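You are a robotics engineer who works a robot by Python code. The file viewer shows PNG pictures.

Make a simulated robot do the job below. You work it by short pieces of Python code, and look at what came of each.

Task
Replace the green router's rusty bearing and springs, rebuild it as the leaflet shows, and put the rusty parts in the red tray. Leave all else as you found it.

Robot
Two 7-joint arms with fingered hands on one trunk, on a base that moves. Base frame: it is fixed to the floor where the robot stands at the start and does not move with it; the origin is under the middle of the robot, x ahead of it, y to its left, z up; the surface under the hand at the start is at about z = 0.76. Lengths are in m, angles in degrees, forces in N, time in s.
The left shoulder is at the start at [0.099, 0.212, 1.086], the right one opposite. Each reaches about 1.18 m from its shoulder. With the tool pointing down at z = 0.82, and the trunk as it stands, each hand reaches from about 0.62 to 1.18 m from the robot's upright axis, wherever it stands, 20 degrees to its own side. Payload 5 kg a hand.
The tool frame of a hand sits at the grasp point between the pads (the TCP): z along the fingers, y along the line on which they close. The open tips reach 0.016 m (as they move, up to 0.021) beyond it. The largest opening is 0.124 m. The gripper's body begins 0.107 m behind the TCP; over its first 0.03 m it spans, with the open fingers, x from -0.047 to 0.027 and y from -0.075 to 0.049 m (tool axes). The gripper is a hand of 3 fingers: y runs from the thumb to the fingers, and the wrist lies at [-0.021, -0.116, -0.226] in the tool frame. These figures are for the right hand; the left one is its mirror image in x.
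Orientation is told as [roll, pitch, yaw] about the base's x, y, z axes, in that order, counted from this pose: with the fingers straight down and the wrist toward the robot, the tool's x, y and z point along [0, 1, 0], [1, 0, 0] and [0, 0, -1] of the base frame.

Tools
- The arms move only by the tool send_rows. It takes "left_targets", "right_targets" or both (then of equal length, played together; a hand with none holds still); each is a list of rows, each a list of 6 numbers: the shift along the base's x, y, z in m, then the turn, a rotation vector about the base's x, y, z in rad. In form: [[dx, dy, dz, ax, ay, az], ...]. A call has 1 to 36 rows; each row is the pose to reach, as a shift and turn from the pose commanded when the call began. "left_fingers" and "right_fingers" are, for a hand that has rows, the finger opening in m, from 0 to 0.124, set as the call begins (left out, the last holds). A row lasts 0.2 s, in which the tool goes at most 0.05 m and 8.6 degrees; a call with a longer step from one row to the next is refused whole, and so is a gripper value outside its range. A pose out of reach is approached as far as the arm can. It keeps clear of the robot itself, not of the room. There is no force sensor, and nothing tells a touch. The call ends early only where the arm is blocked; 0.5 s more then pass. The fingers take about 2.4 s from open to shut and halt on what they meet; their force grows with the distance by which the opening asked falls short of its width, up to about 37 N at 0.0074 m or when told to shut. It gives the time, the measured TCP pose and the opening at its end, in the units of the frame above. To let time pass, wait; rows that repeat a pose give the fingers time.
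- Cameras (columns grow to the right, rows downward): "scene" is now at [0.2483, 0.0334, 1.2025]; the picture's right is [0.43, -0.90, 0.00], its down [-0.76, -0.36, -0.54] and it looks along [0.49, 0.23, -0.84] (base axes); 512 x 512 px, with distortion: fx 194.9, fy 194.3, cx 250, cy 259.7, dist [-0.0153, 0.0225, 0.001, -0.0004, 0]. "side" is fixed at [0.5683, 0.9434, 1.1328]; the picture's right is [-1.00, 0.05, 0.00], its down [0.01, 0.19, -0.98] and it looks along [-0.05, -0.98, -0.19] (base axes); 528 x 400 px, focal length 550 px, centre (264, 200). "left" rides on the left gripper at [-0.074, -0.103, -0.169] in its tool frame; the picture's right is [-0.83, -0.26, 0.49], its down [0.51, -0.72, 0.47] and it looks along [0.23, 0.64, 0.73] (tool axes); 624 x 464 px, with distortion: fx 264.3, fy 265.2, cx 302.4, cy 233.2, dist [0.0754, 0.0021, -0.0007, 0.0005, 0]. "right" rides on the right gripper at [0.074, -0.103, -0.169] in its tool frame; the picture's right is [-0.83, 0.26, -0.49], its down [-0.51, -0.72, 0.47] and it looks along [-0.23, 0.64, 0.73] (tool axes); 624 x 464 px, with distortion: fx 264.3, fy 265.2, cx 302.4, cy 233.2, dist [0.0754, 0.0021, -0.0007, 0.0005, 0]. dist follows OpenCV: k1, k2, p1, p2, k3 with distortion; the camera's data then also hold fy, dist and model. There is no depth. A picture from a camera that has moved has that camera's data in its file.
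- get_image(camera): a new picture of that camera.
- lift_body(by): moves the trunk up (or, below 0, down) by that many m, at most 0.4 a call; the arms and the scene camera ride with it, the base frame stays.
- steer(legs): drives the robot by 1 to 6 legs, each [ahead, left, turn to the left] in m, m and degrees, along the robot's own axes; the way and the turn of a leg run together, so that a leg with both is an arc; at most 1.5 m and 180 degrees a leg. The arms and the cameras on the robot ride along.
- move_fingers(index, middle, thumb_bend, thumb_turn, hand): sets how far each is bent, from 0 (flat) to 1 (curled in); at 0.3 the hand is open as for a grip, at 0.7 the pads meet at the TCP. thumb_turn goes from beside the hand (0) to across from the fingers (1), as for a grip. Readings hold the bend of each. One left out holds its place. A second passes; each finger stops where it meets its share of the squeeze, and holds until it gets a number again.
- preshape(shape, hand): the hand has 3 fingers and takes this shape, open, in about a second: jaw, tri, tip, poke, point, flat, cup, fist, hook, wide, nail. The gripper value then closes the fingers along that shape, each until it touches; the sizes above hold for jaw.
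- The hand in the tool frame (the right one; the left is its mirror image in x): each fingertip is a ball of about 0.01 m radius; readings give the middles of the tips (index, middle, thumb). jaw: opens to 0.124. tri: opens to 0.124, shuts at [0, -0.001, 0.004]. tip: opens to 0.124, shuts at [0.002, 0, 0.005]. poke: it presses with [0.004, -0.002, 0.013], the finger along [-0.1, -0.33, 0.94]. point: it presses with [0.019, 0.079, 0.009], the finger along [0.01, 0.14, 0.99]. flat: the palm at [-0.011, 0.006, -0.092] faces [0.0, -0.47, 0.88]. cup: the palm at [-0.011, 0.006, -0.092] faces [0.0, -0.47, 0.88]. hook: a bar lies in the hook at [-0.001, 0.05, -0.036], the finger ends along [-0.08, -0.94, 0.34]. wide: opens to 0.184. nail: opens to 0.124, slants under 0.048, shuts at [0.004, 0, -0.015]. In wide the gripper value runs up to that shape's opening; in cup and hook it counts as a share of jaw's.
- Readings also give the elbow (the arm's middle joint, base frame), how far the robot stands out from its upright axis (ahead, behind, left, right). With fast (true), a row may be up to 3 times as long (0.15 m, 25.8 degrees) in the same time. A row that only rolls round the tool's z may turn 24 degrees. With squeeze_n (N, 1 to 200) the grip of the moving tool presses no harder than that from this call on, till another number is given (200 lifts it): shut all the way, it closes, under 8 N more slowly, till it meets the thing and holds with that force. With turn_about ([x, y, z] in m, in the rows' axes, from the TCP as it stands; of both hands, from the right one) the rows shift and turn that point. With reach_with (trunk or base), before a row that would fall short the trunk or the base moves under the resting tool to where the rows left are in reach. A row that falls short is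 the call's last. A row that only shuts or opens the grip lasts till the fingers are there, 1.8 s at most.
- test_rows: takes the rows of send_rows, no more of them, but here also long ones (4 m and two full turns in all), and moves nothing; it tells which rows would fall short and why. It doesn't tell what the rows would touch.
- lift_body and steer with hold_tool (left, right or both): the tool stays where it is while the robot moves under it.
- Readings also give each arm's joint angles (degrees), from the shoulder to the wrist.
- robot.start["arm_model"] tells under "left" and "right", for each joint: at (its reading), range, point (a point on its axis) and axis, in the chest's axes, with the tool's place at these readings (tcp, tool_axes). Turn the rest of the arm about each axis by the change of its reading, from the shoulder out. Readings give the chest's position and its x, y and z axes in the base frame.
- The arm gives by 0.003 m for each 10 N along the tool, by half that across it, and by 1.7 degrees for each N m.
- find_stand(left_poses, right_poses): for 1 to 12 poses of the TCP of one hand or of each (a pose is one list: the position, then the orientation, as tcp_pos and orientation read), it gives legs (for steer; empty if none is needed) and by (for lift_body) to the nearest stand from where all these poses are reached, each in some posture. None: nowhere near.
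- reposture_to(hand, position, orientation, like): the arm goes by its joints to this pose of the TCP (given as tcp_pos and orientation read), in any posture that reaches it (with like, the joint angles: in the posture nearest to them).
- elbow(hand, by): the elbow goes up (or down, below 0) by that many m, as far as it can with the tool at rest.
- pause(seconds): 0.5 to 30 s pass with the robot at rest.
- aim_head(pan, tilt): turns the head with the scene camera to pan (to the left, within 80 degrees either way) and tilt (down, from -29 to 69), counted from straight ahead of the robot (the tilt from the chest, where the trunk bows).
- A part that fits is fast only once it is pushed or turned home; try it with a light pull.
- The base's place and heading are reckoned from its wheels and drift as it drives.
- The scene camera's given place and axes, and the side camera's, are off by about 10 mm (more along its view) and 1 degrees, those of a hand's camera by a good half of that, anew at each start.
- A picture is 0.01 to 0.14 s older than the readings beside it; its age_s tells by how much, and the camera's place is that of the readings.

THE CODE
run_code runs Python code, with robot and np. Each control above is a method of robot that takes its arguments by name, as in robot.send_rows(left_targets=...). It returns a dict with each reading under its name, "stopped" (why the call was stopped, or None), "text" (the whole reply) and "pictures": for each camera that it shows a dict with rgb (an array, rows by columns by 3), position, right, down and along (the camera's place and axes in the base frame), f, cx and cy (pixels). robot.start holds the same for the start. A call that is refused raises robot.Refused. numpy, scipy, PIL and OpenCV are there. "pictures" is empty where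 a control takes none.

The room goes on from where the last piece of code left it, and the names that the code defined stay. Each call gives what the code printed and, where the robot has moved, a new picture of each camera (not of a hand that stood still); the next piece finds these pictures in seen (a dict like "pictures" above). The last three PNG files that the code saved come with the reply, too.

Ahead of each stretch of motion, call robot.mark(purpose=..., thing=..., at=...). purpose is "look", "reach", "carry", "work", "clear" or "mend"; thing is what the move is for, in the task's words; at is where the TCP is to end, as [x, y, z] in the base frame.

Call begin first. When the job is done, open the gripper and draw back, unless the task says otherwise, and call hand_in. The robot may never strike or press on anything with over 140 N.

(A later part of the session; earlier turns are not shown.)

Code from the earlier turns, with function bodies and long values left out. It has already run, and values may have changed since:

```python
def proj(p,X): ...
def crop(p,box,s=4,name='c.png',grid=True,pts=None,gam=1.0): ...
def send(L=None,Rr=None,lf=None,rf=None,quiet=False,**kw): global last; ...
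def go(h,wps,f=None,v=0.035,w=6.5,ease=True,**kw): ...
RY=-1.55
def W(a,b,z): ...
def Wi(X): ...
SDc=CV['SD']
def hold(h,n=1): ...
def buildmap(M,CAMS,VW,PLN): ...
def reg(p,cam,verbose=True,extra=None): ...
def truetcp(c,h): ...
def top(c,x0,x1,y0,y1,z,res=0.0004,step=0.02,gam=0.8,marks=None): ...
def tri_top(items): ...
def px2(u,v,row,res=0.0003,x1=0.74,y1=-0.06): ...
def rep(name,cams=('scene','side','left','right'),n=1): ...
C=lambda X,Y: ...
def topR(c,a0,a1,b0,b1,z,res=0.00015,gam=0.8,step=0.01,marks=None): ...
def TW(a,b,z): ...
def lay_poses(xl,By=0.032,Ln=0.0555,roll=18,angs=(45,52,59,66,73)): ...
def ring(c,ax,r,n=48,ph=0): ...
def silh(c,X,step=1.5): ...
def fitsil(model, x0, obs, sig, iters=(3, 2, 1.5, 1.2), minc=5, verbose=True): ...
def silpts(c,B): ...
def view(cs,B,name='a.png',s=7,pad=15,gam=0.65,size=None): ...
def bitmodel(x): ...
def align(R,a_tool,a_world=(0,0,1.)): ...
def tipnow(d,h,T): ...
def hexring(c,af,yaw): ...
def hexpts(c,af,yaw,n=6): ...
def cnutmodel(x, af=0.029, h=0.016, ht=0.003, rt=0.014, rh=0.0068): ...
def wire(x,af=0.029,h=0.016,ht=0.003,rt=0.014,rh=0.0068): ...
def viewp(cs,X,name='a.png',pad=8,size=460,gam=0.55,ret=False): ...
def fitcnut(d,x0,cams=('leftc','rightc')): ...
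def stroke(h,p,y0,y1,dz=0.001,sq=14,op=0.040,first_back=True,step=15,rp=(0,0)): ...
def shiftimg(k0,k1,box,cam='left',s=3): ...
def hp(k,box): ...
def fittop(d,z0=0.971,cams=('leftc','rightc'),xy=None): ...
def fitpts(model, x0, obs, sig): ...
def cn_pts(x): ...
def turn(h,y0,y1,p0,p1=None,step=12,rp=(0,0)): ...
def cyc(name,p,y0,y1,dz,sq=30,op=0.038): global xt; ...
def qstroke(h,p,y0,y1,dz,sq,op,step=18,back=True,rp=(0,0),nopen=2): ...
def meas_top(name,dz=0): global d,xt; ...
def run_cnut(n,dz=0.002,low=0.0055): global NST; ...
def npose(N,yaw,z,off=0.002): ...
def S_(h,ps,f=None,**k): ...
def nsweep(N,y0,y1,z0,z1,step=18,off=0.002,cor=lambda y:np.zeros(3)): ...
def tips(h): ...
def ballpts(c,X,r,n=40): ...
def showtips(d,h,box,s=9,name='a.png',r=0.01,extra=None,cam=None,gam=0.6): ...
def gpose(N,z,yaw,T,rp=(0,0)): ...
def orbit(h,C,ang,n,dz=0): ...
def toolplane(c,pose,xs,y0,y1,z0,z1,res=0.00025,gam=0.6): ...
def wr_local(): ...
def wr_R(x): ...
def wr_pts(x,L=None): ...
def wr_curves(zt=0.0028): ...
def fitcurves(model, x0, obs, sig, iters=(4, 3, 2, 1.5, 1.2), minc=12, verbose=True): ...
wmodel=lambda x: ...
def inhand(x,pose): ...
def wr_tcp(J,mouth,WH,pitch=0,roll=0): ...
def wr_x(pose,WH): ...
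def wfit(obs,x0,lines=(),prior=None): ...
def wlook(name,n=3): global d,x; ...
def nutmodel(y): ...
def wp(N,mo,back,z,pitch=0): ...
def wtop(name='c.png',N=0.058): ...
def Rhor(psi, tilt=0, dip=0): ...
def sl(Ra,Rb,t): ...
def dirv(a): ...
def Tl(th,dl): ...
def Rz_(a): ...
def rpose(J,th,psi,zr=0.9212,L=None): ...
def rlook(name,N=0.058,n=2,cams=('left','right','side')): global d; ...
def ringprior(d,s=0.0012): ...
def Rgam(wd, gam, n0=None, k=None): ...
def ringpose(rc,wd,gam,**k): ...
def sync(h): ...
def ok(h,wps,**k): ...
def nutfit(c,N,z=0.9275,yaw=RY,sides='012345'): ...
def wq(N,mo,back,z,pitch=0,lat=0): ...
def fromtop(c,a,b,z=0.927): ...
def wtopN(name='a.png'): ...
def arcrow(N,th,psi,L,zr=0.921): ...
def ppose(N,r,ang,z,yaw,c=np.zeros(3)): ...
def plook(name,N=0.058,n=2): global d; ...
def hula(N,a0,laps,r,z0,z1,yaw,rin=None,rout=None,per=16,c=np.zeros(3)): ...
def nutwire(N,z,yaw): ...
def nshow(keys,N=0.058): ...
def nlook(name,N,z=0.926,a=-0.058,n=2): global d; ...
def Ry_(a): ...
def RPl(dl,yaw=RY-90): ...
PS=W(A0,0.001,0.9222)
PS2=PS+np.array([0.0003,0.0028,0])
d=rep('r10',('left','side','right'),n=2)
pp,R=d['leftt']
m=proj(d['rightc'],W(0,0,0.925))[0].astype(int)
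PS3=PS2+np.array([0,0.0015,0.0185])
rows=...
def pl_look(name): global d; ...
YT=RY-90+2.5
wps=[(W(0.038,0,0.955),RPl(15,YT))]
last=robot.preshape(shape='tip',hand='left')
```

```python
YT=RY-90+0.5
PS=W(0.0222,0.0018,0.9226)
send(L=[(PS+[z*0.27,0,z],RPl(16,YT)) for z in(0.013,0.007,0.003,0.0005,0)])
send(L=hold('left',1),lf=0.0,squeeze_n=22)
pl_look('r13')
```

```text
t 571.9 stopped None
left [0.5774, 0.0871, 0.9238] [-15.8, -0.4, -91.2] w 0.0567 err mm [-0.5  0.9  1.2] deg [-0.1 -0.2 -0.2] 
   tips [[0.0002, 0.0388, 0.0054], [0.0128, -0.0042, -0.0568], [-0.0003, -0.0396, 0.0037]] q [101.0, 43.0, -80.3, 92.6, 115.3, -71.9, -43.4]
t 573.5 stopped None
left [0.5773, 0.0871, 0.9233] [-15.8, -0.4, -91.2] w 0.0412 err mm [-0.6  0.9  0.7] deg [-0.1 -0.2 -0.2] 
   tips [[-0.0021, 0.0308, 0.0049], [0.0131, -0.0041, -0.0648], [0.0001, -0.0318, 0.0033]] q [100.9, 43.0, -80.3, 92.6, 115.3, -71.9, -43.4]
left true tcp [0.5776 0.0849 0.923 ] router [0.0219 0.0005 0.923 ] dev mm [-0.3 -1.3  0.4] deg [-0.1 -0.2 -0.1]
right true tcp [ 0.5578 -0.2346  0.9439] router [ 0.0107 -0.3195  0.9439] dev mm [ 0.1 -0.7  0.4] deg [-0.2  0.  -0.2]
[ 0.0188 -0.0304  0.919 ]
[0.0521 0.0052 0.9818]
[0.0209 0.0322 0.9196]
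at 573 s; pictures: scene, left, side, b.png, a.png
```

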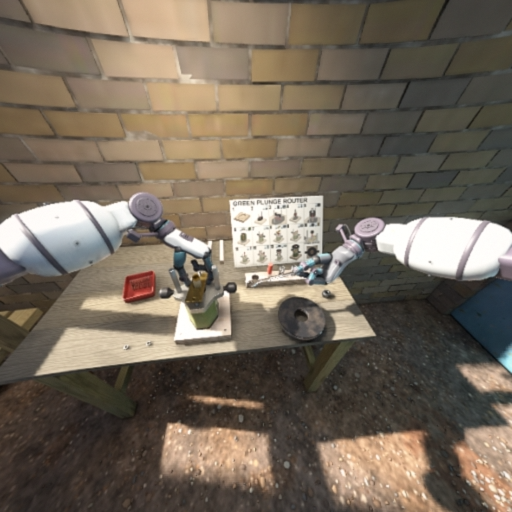

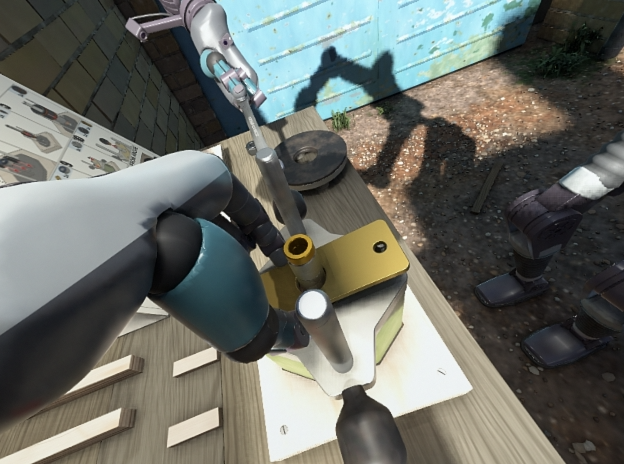

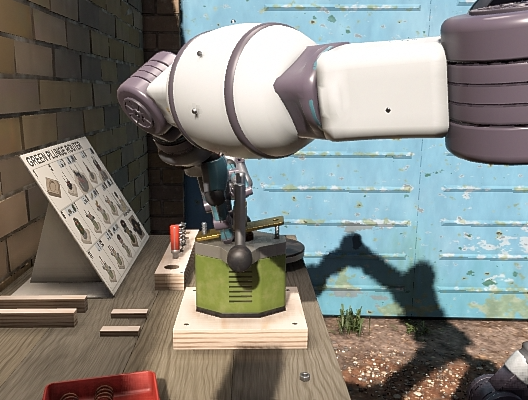

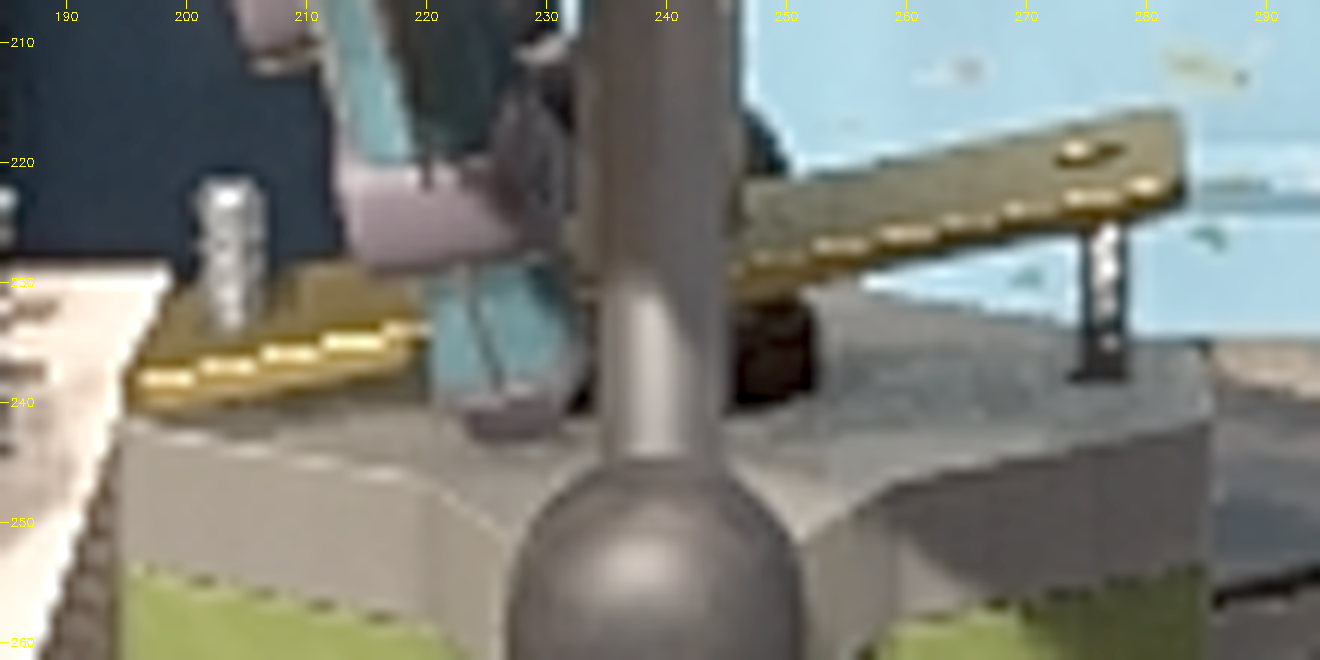

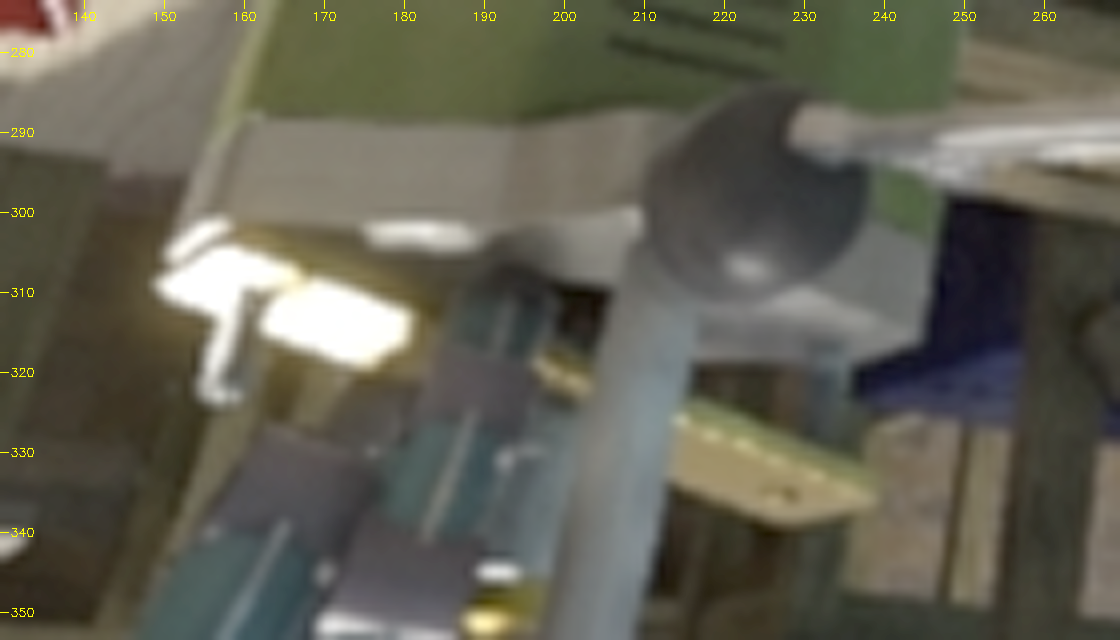

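```python
robot.mark(purpose='carry',thing='brass plate',at=[0.745,0.082,0.775])
rows=[(PS+[dx,0.0003,z],RPl(r,YT)) for dx,z,r in((0,0.002,14.5),(-0.0002,0.005,12.3),(-0.0004,0.008,10.2),(-0.0006,0.011,8.3),(-0.0008,0.014,7),(-0.0008,0.018,6.3),(-0.0008,0.022,6),(-0.0008,0.026,5.5))]
send(L=rows)
pl_look('r14')
```

```text
t 575.5 stopped None
left [0.5771, 0.087, 0.9497] [-5.1, -0.3, -91.1] w 0.0404 err mm [-0.   0.5  1.1] deg [-0.2 -0.4 -0.1] 
   tips [[-0.0021, 0.0308, 0.0049], [0.0137, -0.002, -0.0709], [-0.0004, -0.0316, 0.0042]] q [102.8, 46.9, -79.8, 100.9, 108.6, -65.8, -41.9]
left true tcp [0.5765 0.0853 0.949 ] router [0.0208 0.0009 0.949 ] dev mm [-0.6 -1.2  0.4] deg [-0.2 -0.5 -0. ]
right true tcp [ 0.5592 -0.234   0.9439] router [ 0.0122 -0.3188  0.9439] dev mm [ 1.5 -0.1  0.4] deg [-0.2 -0.  -0.3]
[ 0.0185 -0.03    0.9445]
[0.0406 0.0034 1.0185]
[0.0198 0.0324 0.9447]
at 576 s; pictures: scene, left, side, b.png, a.png
```

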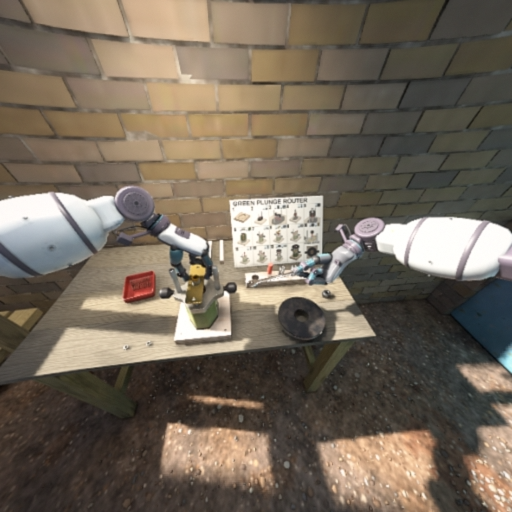

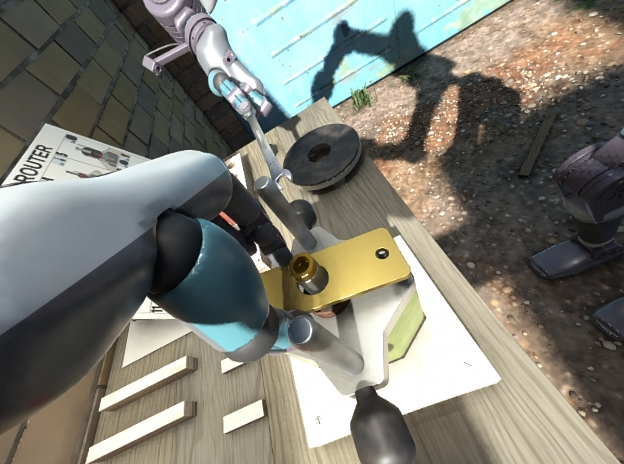

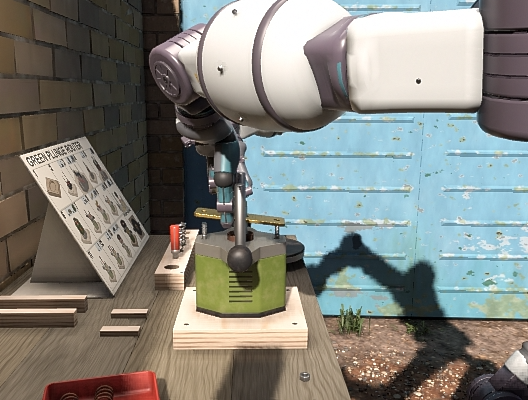

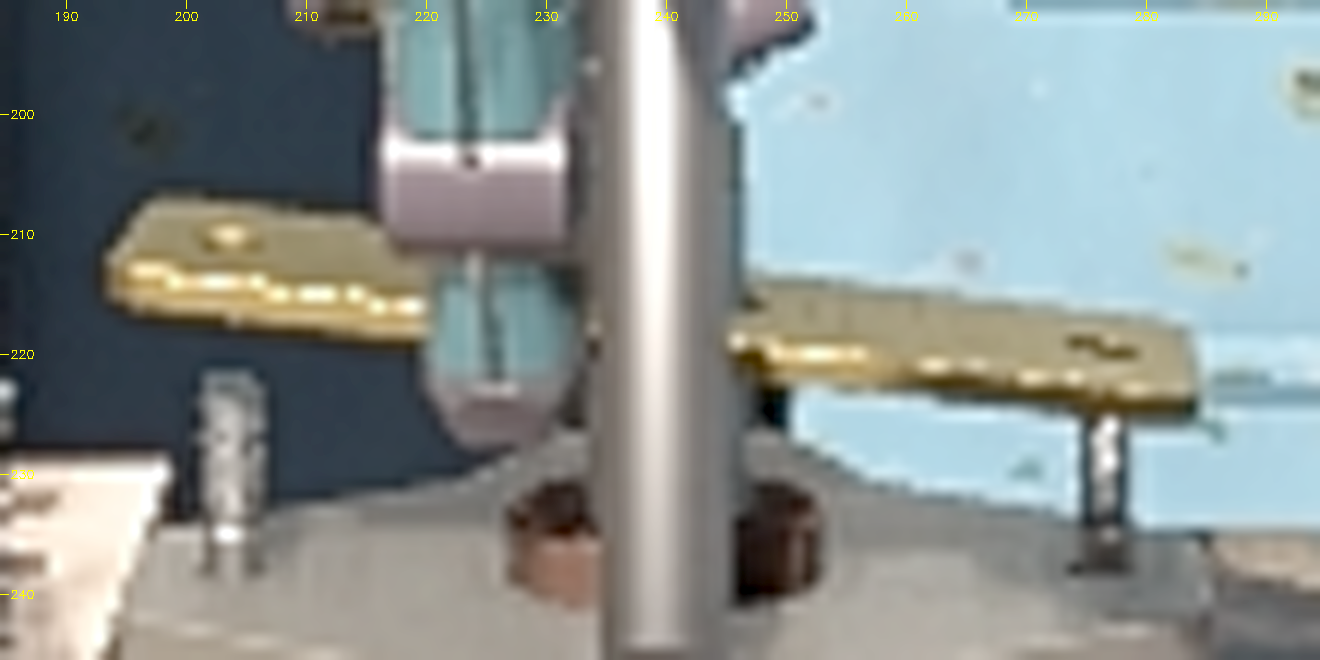

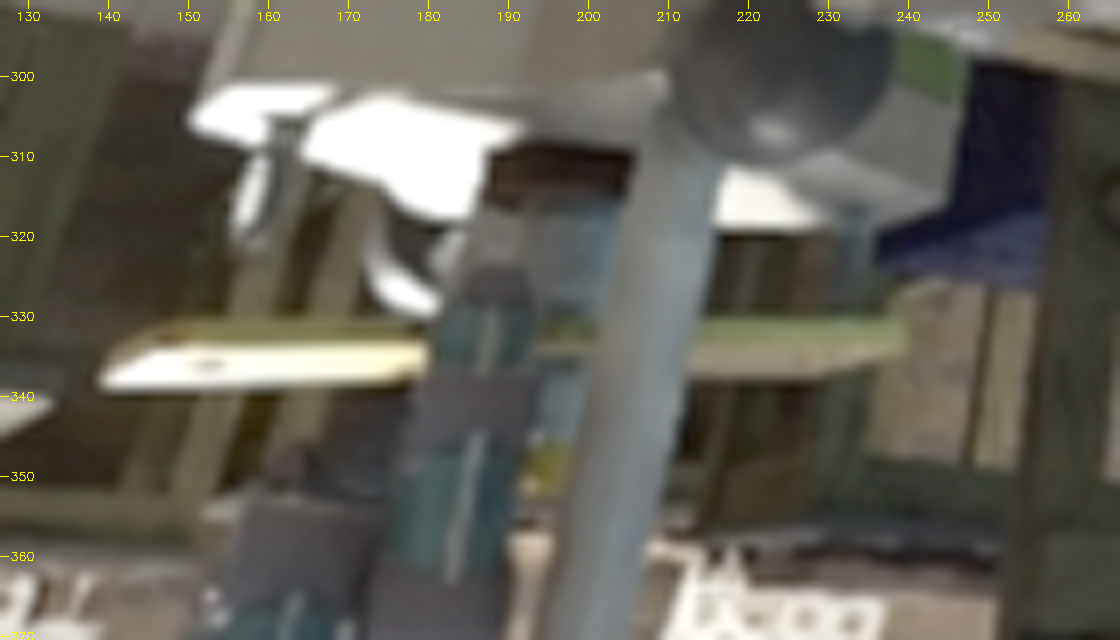

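```python
print(last['left_bend'])
last=robot.move_fingers(middle=0.80,hand='left');print(last['left_bend'],last['left_fingertips'])
pl_look('r15')
```

```text
[0.56, 1.0, 0.57, 1.0]
[0.56, 0.94, 0.57, 1.0] [[-0.0021, 0.0308, 0.0049], [0.0137, -0.0044, -0.0584], [-0.0004, -0.0316, 0.0042]]
left true tcp [0.5764 0.085  0.9485] router [0.0207 0.0006 0.9485] dev mm [-0.7 -1.5 -0.1] deg [-0.2 -0.4 -0.1]
right true tcp [ 0.5585 -0.2338  0.944 ] router [ 0.0114 -0.3186  0.944 ] dev mm [0.8 0.2 0.6] deg [-0.2  0.  -0.2]
[ 0.0184 -0.0303  0.944 ]
[0.0395 0.0054 1.0055]
[0.0197 0.0322 0.9442]
at 576 s; pictures: scene, left, side, b.png, a.png
```

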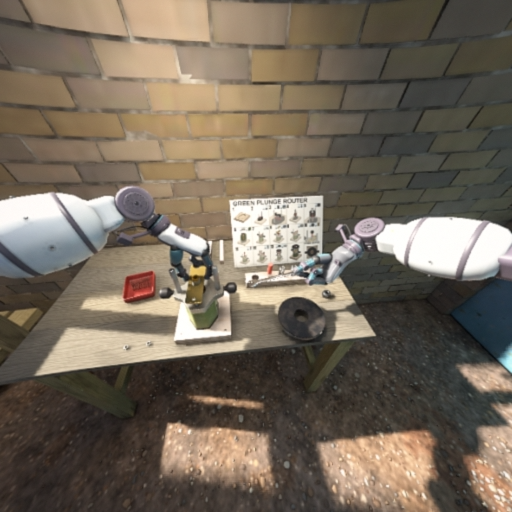

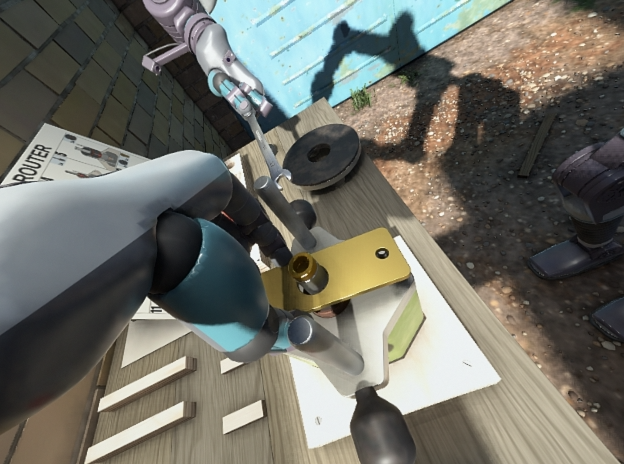

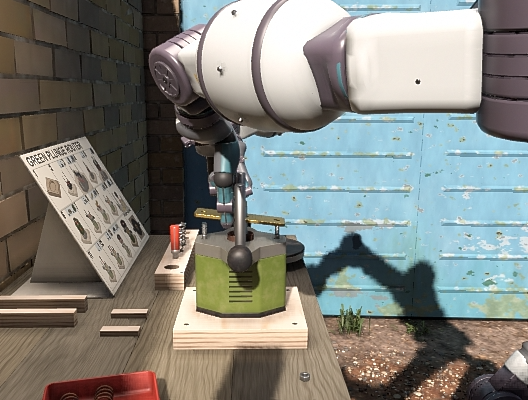

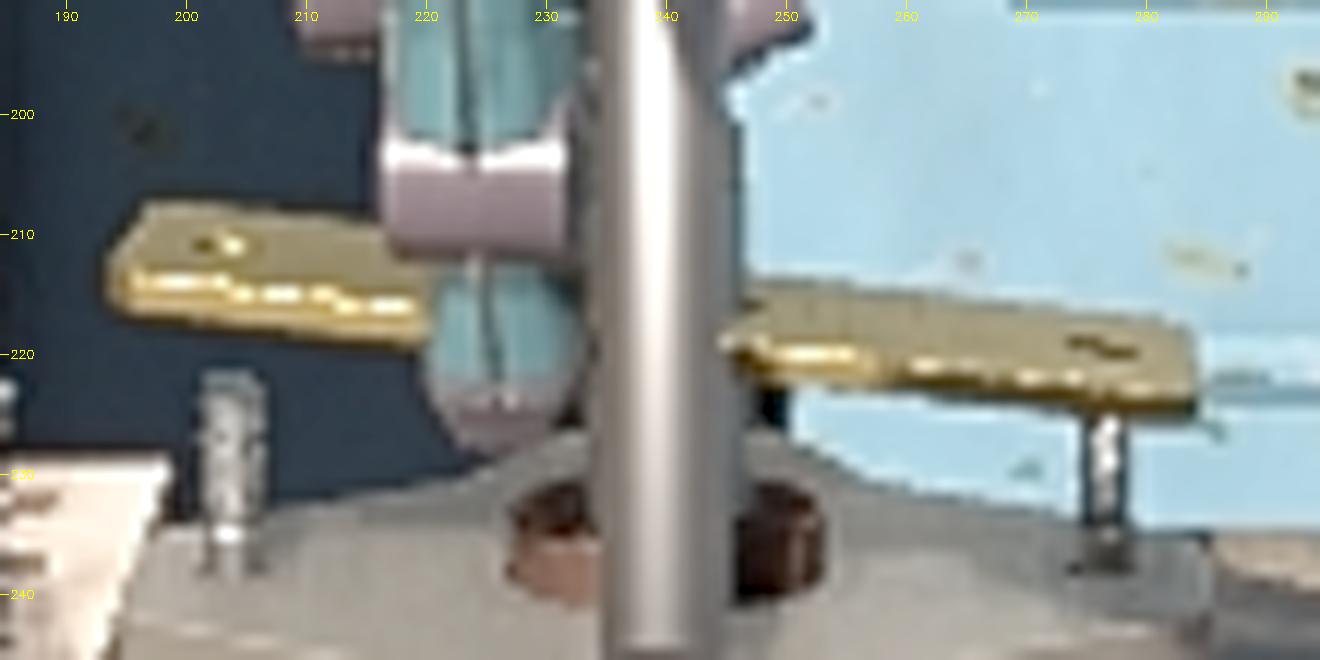

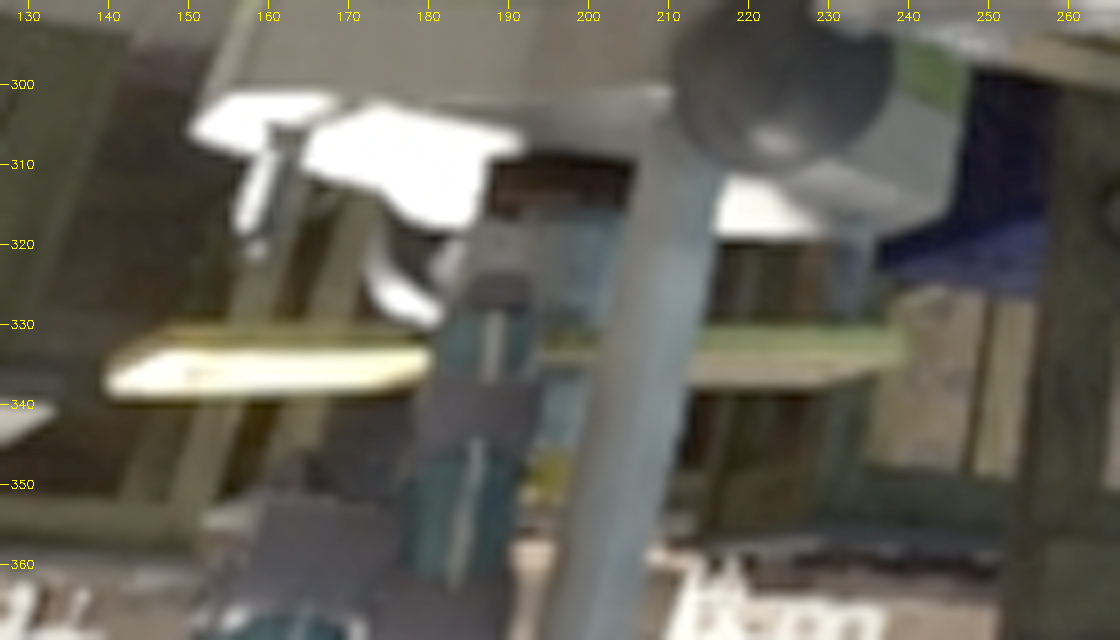

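```python
print(last['text'][:600]);print(d['r']['left_bend'],d['r']['left_fingertips'],d['r']['clock'])
last=robot.pause(seconds=0.6);print(last['left_bend'],last['left_fingertips'])
```

```text
clock: 576.4
left_tcp_pos: [0.5771, 0.0868, 0.9493]
left_orientation: [-5.2, -0.2, -91.2]
left_gripper_width: 0.0469
left_shape: fingers
left_bend: [0.56, 0.94, 0.57, 1.0]
left_fingertips: [[-0.0021, 0.0308, 0.0049], [0.0137, -0.0044, -0.0584], [-0.0004, -0.0316, 0.0042]]
left_joint angles: [102.7, 46.8, -79.8, 100.9, 108.6, -65.8, -41.9]
left_elbow: [0.3323, 0.5336, 1.1662]
right_tcp_pos: [0.557, -0.2332, 0.9444]
right_orientation: [-104.1, 72.4, 171.5]
right_gripper_width: 0.0
right_shape: tip
right_bend: [0.71, 1.0, 0.71, 1.0]
right_fingertips: [[0.0053, 0.0028, 0.0041], [-0.0124, -0.0021, 
[0.56, 0.94, 0.57, 1.0] [[-0.0021, 0.0308, 0.0049], [0.0137, -0.0044, -0.0584], [-0.0004, -0.0316, 0.0042]] 576.4
[0.56, 0.93, 0.57, 1.0] [[-0.0021, 0.0308, 0.0049], [0.0135, -0.0052, -0.0577], [-0.0004, -0.0316, 0.0042]]
at 577 s; pictures: scene, side
```

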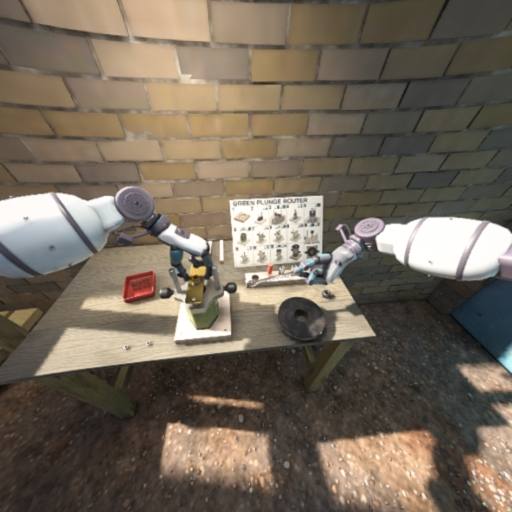

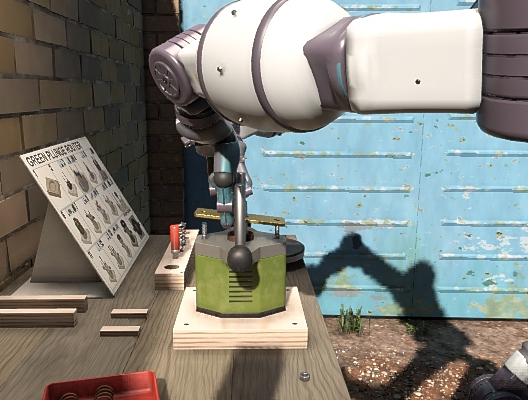

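```python
last=robot.move_fingers(middle=0.77,hand='left');print(last['left_bend'],last['left_fingertips'],last['stopped'])
print([l for l in last['text'].split('\n') if not l.startswith(('right','left_j','left_e','chest','head','stands','robot x','trunk'))])
pl_look('r16')
```

```text
[0.56, 0.89, 0.57, 1.0] [[-0.0021, 0.0308, 0.0049], [0.013, -0.0071, -0.0472], [-0.0004, -0.0316, 0.0042]] None
['clock: 577.9', 'left_tcp_pos: [0.5771, 0.0868, 0.9493]', 'left_orientation: [-5.2, -0.2, -91.2]', 'left_gripper_width: 0.0469', 'left_shape: fingers', 'left_bend: [0.56, 0.89, 0.57, 1.0]', 'left_fingertips: [[-0.0021, 0.0308, 0.0049], [0.013, -0.0071, -0.0472], [-0.0004, -0.0316, 0.0042]]']
left true tcp [0.5764 0.085  0.9486] router [0.0207 0.0006 0.9486] dev mm [-0.7 -1.5 -0. ] deg [-0.2 -0.4 -0.1]
right true tcp [ 0.5585 -0.2338  0.944 ] router [ 0.0114 -0.3186  0.944 ] dev mm [0.8 0.1 0.6] deg [-0.2  0.  -0.2]
[ 0.0184 -0.0303  0.944 ]
[0.0378 0.008  0.9944]
[0.0197 0.0321 0.9443]
at 578 s; pictures: scene, side, b.png, a.png
```

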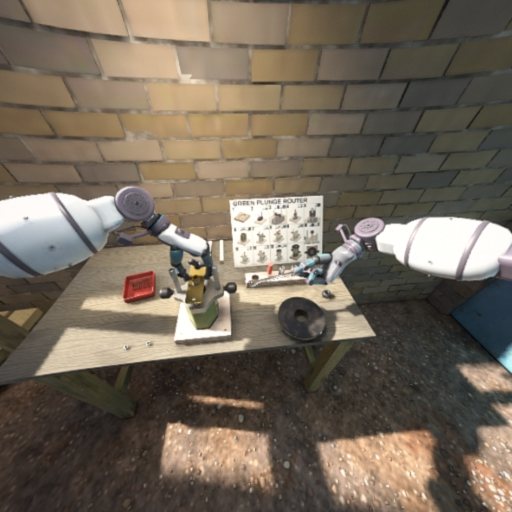

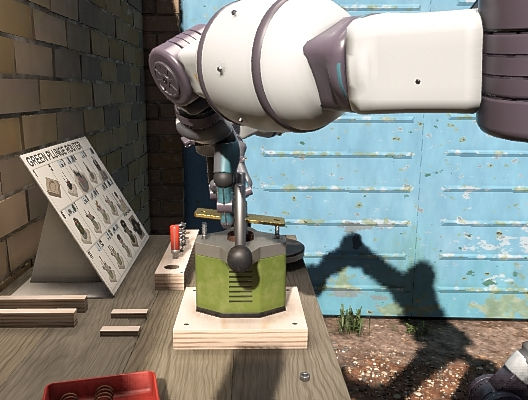

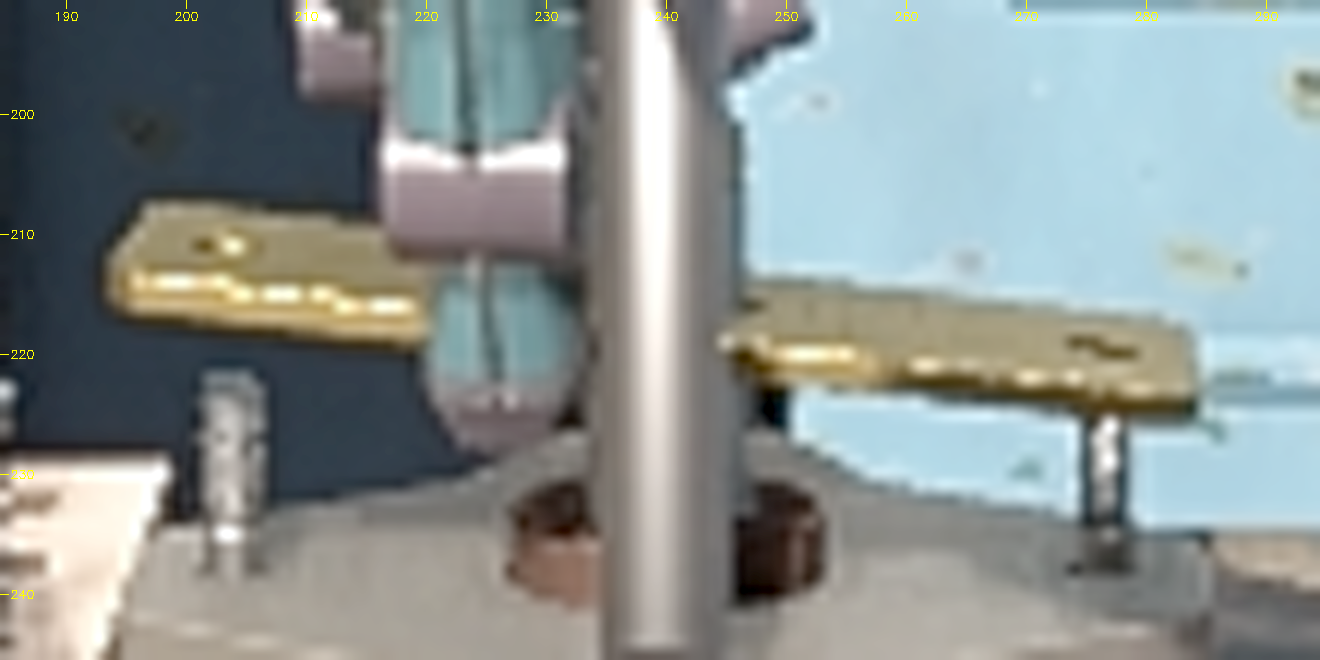

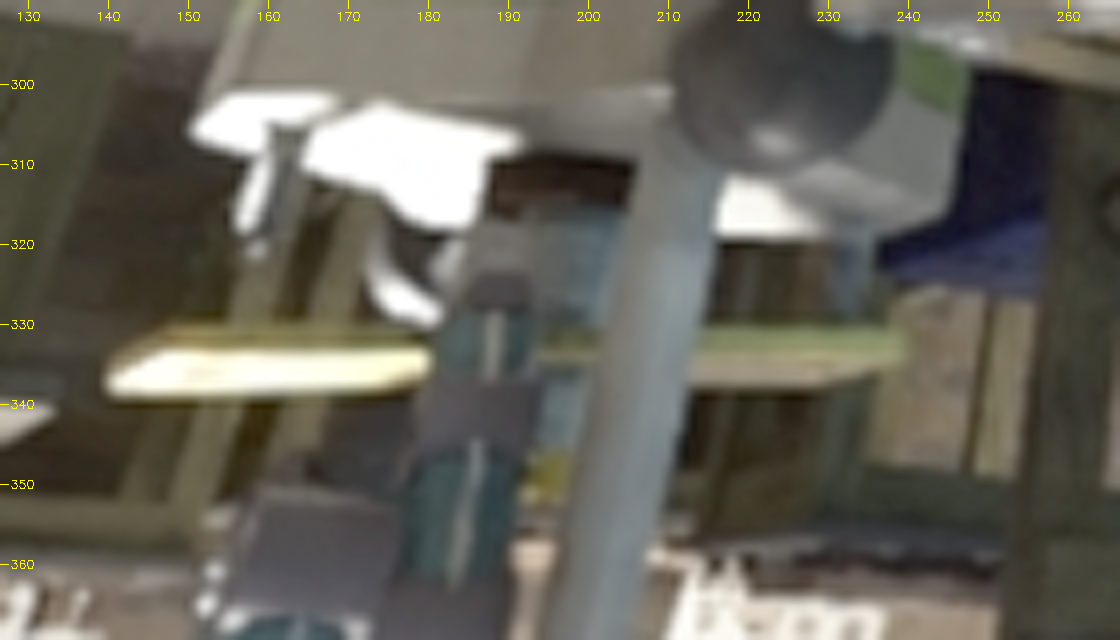

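```python
last=robot.move_fingers(middle=0.70,hand='left');print(last['left_bend'],last['left_fingertips'],last['stopped'])
pl_look('r17')
```

```text
[0.56, 0.84, 0.57, 1.0] [[-0.0021, 0.0308, 0.0049], [0.0144, -0.0045, -0.0336], [-0.0004, -0.0316, 0.0042]] None
left true tcp [0.5764 0.085  0.9485] router [0.0207 0.0005 0.9485] dev mm [-0.7 -1.5 -0.1] deg [-0.2 -0.4 -0.1]
right true tcp [ 0.5585 -0.2338  0.944 ] router [ 0.0114 -0.3186  0.944 ] dev mm [0.8 0.1 0.6] deg [-0.2  0.  -0.2]
[ 0.0184 -0.0303  0.944 ]
[0.038  0.0053 0.9807]
[0.0197 0.0321 0.9442]
at 579 s; pictures: scene, side, b.png, a.png
```

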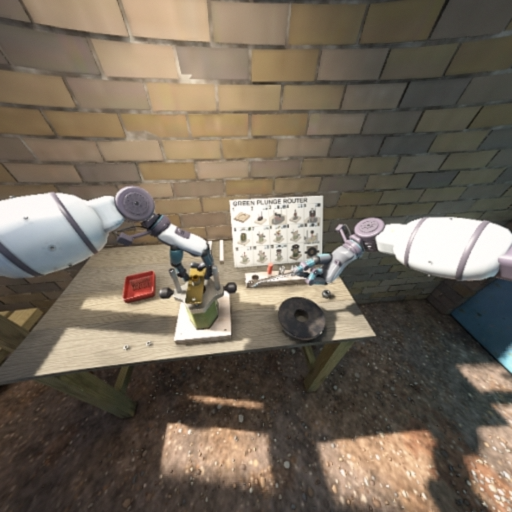

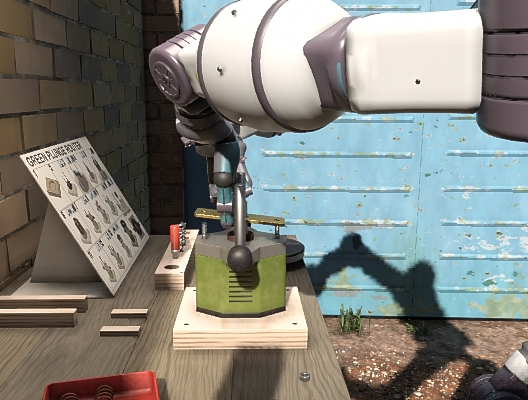

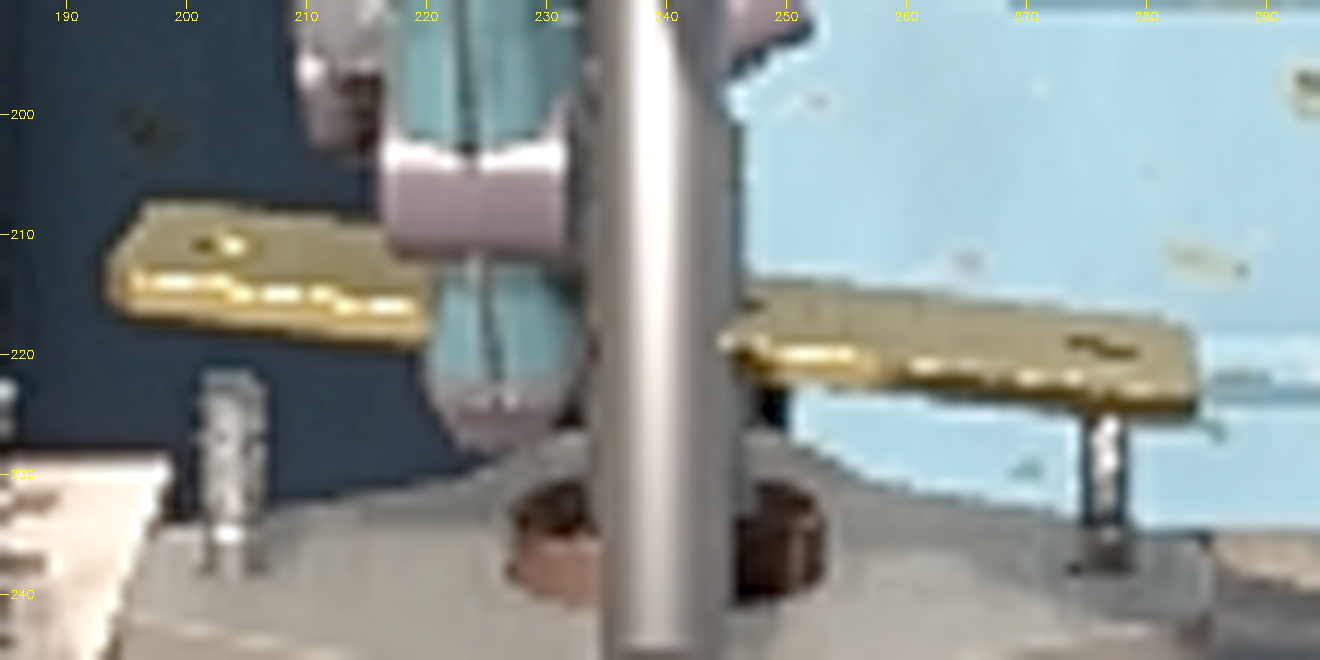

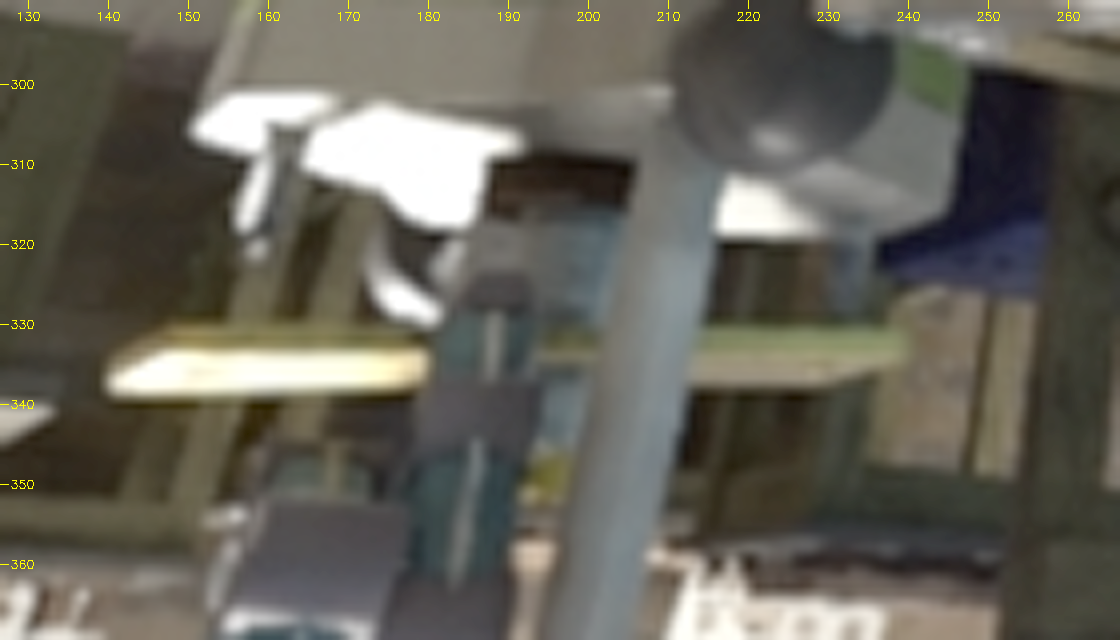

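```python
last=robot.move_fingers(middle=0.64,hand='left');print(last['left_bend'],last['left_fingertips'],last['stopped'])
pl_look('r18')
```

```text
[0.56, 0.76, 0.57, 1.0] [[-0.0021, 0.0308, 0.0049], [0.0149, 0.005, -0.0162], [-0.0004, -0.0316, 0.0042]] None
left true tcp [0.5764 0.085  0.9486] router [0.0207 0.0005 0.9486] dev mm [-0.7 -1.5  0. ] deg [-0.2 -0.4 -0.1]
right true tcp [ 0.5584 -0.2337  0.9443] router [ 0.0113 -0.3186  0.9443] dev mm [0.7 0.2 0.8] deg [-0.2  0.  -0.2]
[ 0.0184 -0.0303  0.9441]
[ 0.037  -0.0043  0.9634]
[0.0197 0.0321 0.9443]
at 580 s; pictures: scene, side, b.png, a.png
```

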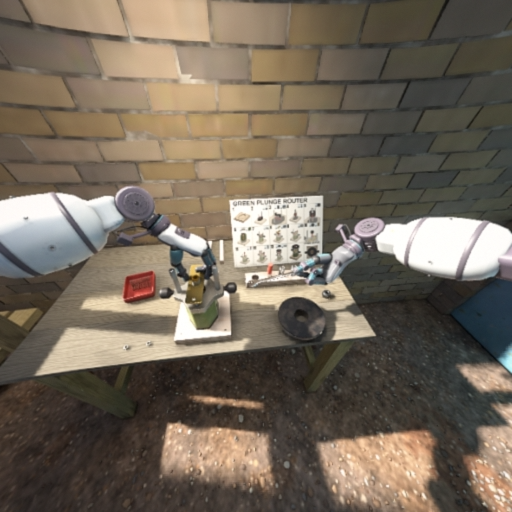

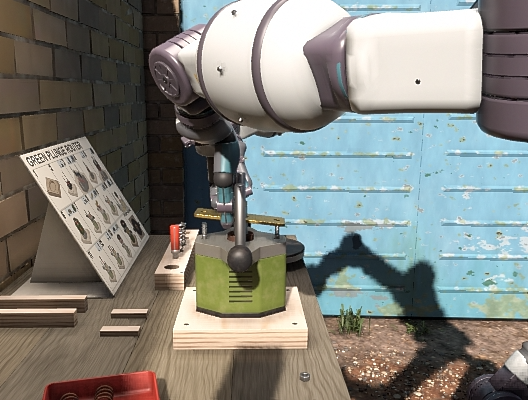

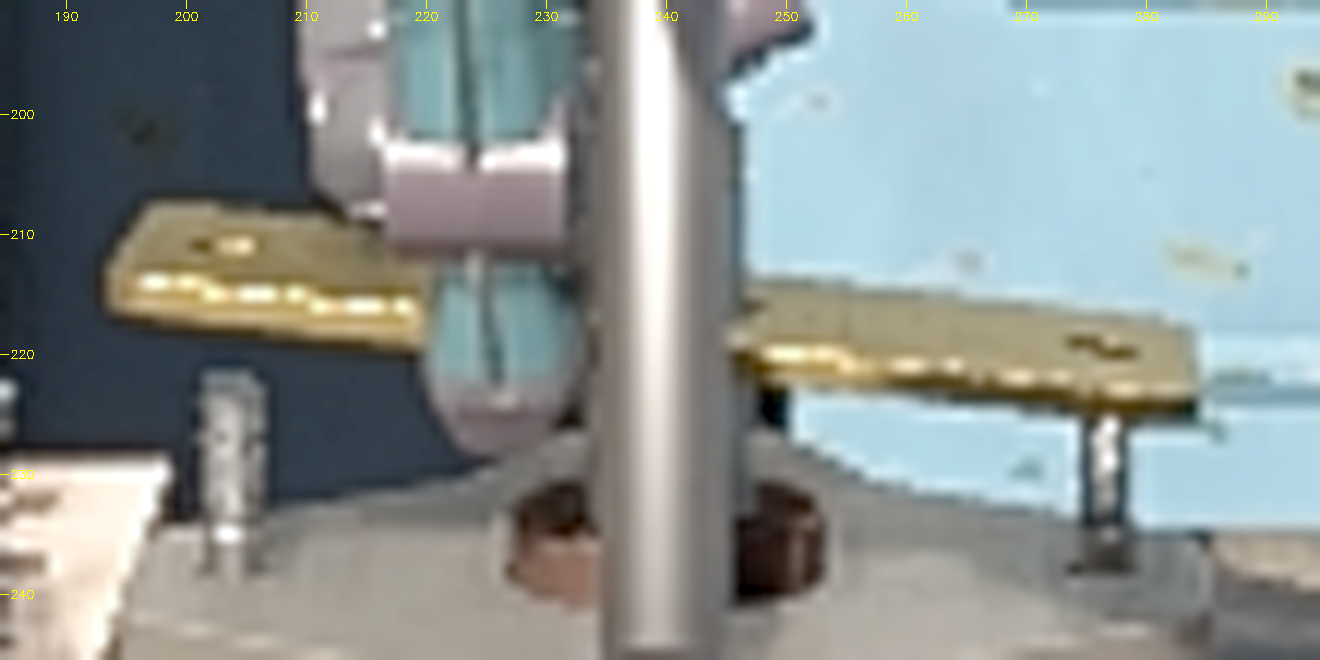

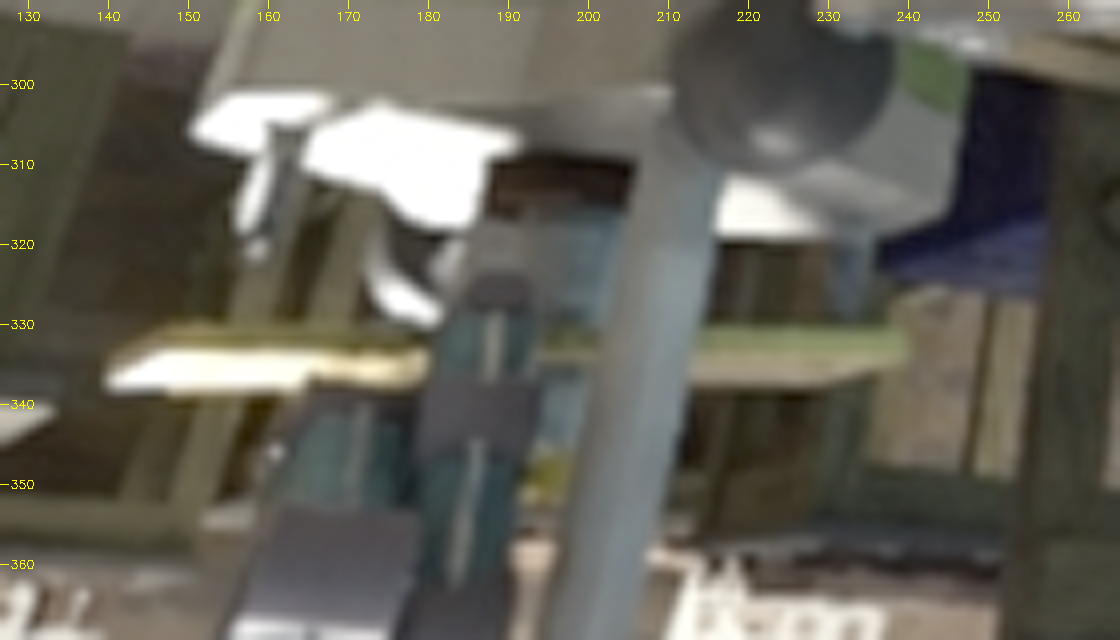

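```python
last=robot.move_fingers(middle=0.605,hand='left');print(last['left_bend'],last['left_fingertips'],last['stopped'])
pl_look('r19')
```

```text
[0.56, 0.71, 0.57, 1.0] [[-0.0021, 0.0308, 0.0049], [0.0162, 0.0164, -0.0076], [-0.0004, -0.0316, 0.0042]] None
left true tcp [0.5765 0.0851 0.9484] router [0.0208 0.0006 0.9484] dev mm [-0.6 -1.5 -0.2] deg [-0.2 -0.4 -0.1]
right true tcp [ 0.5584 -0.2332  0.9444] router [ 0.0113 -0.318   0.9444] dev mm [0.7 0.7 0.9] deg [-0.2  0.  -0.3]
[ 0.0185 -0.0302  0.9439]
[ 0.0377 -0.0156  0.9546]
[0.0198 0.0322 0.9441]
at 581 s; pictures: scene, side, b.png, a.png
```

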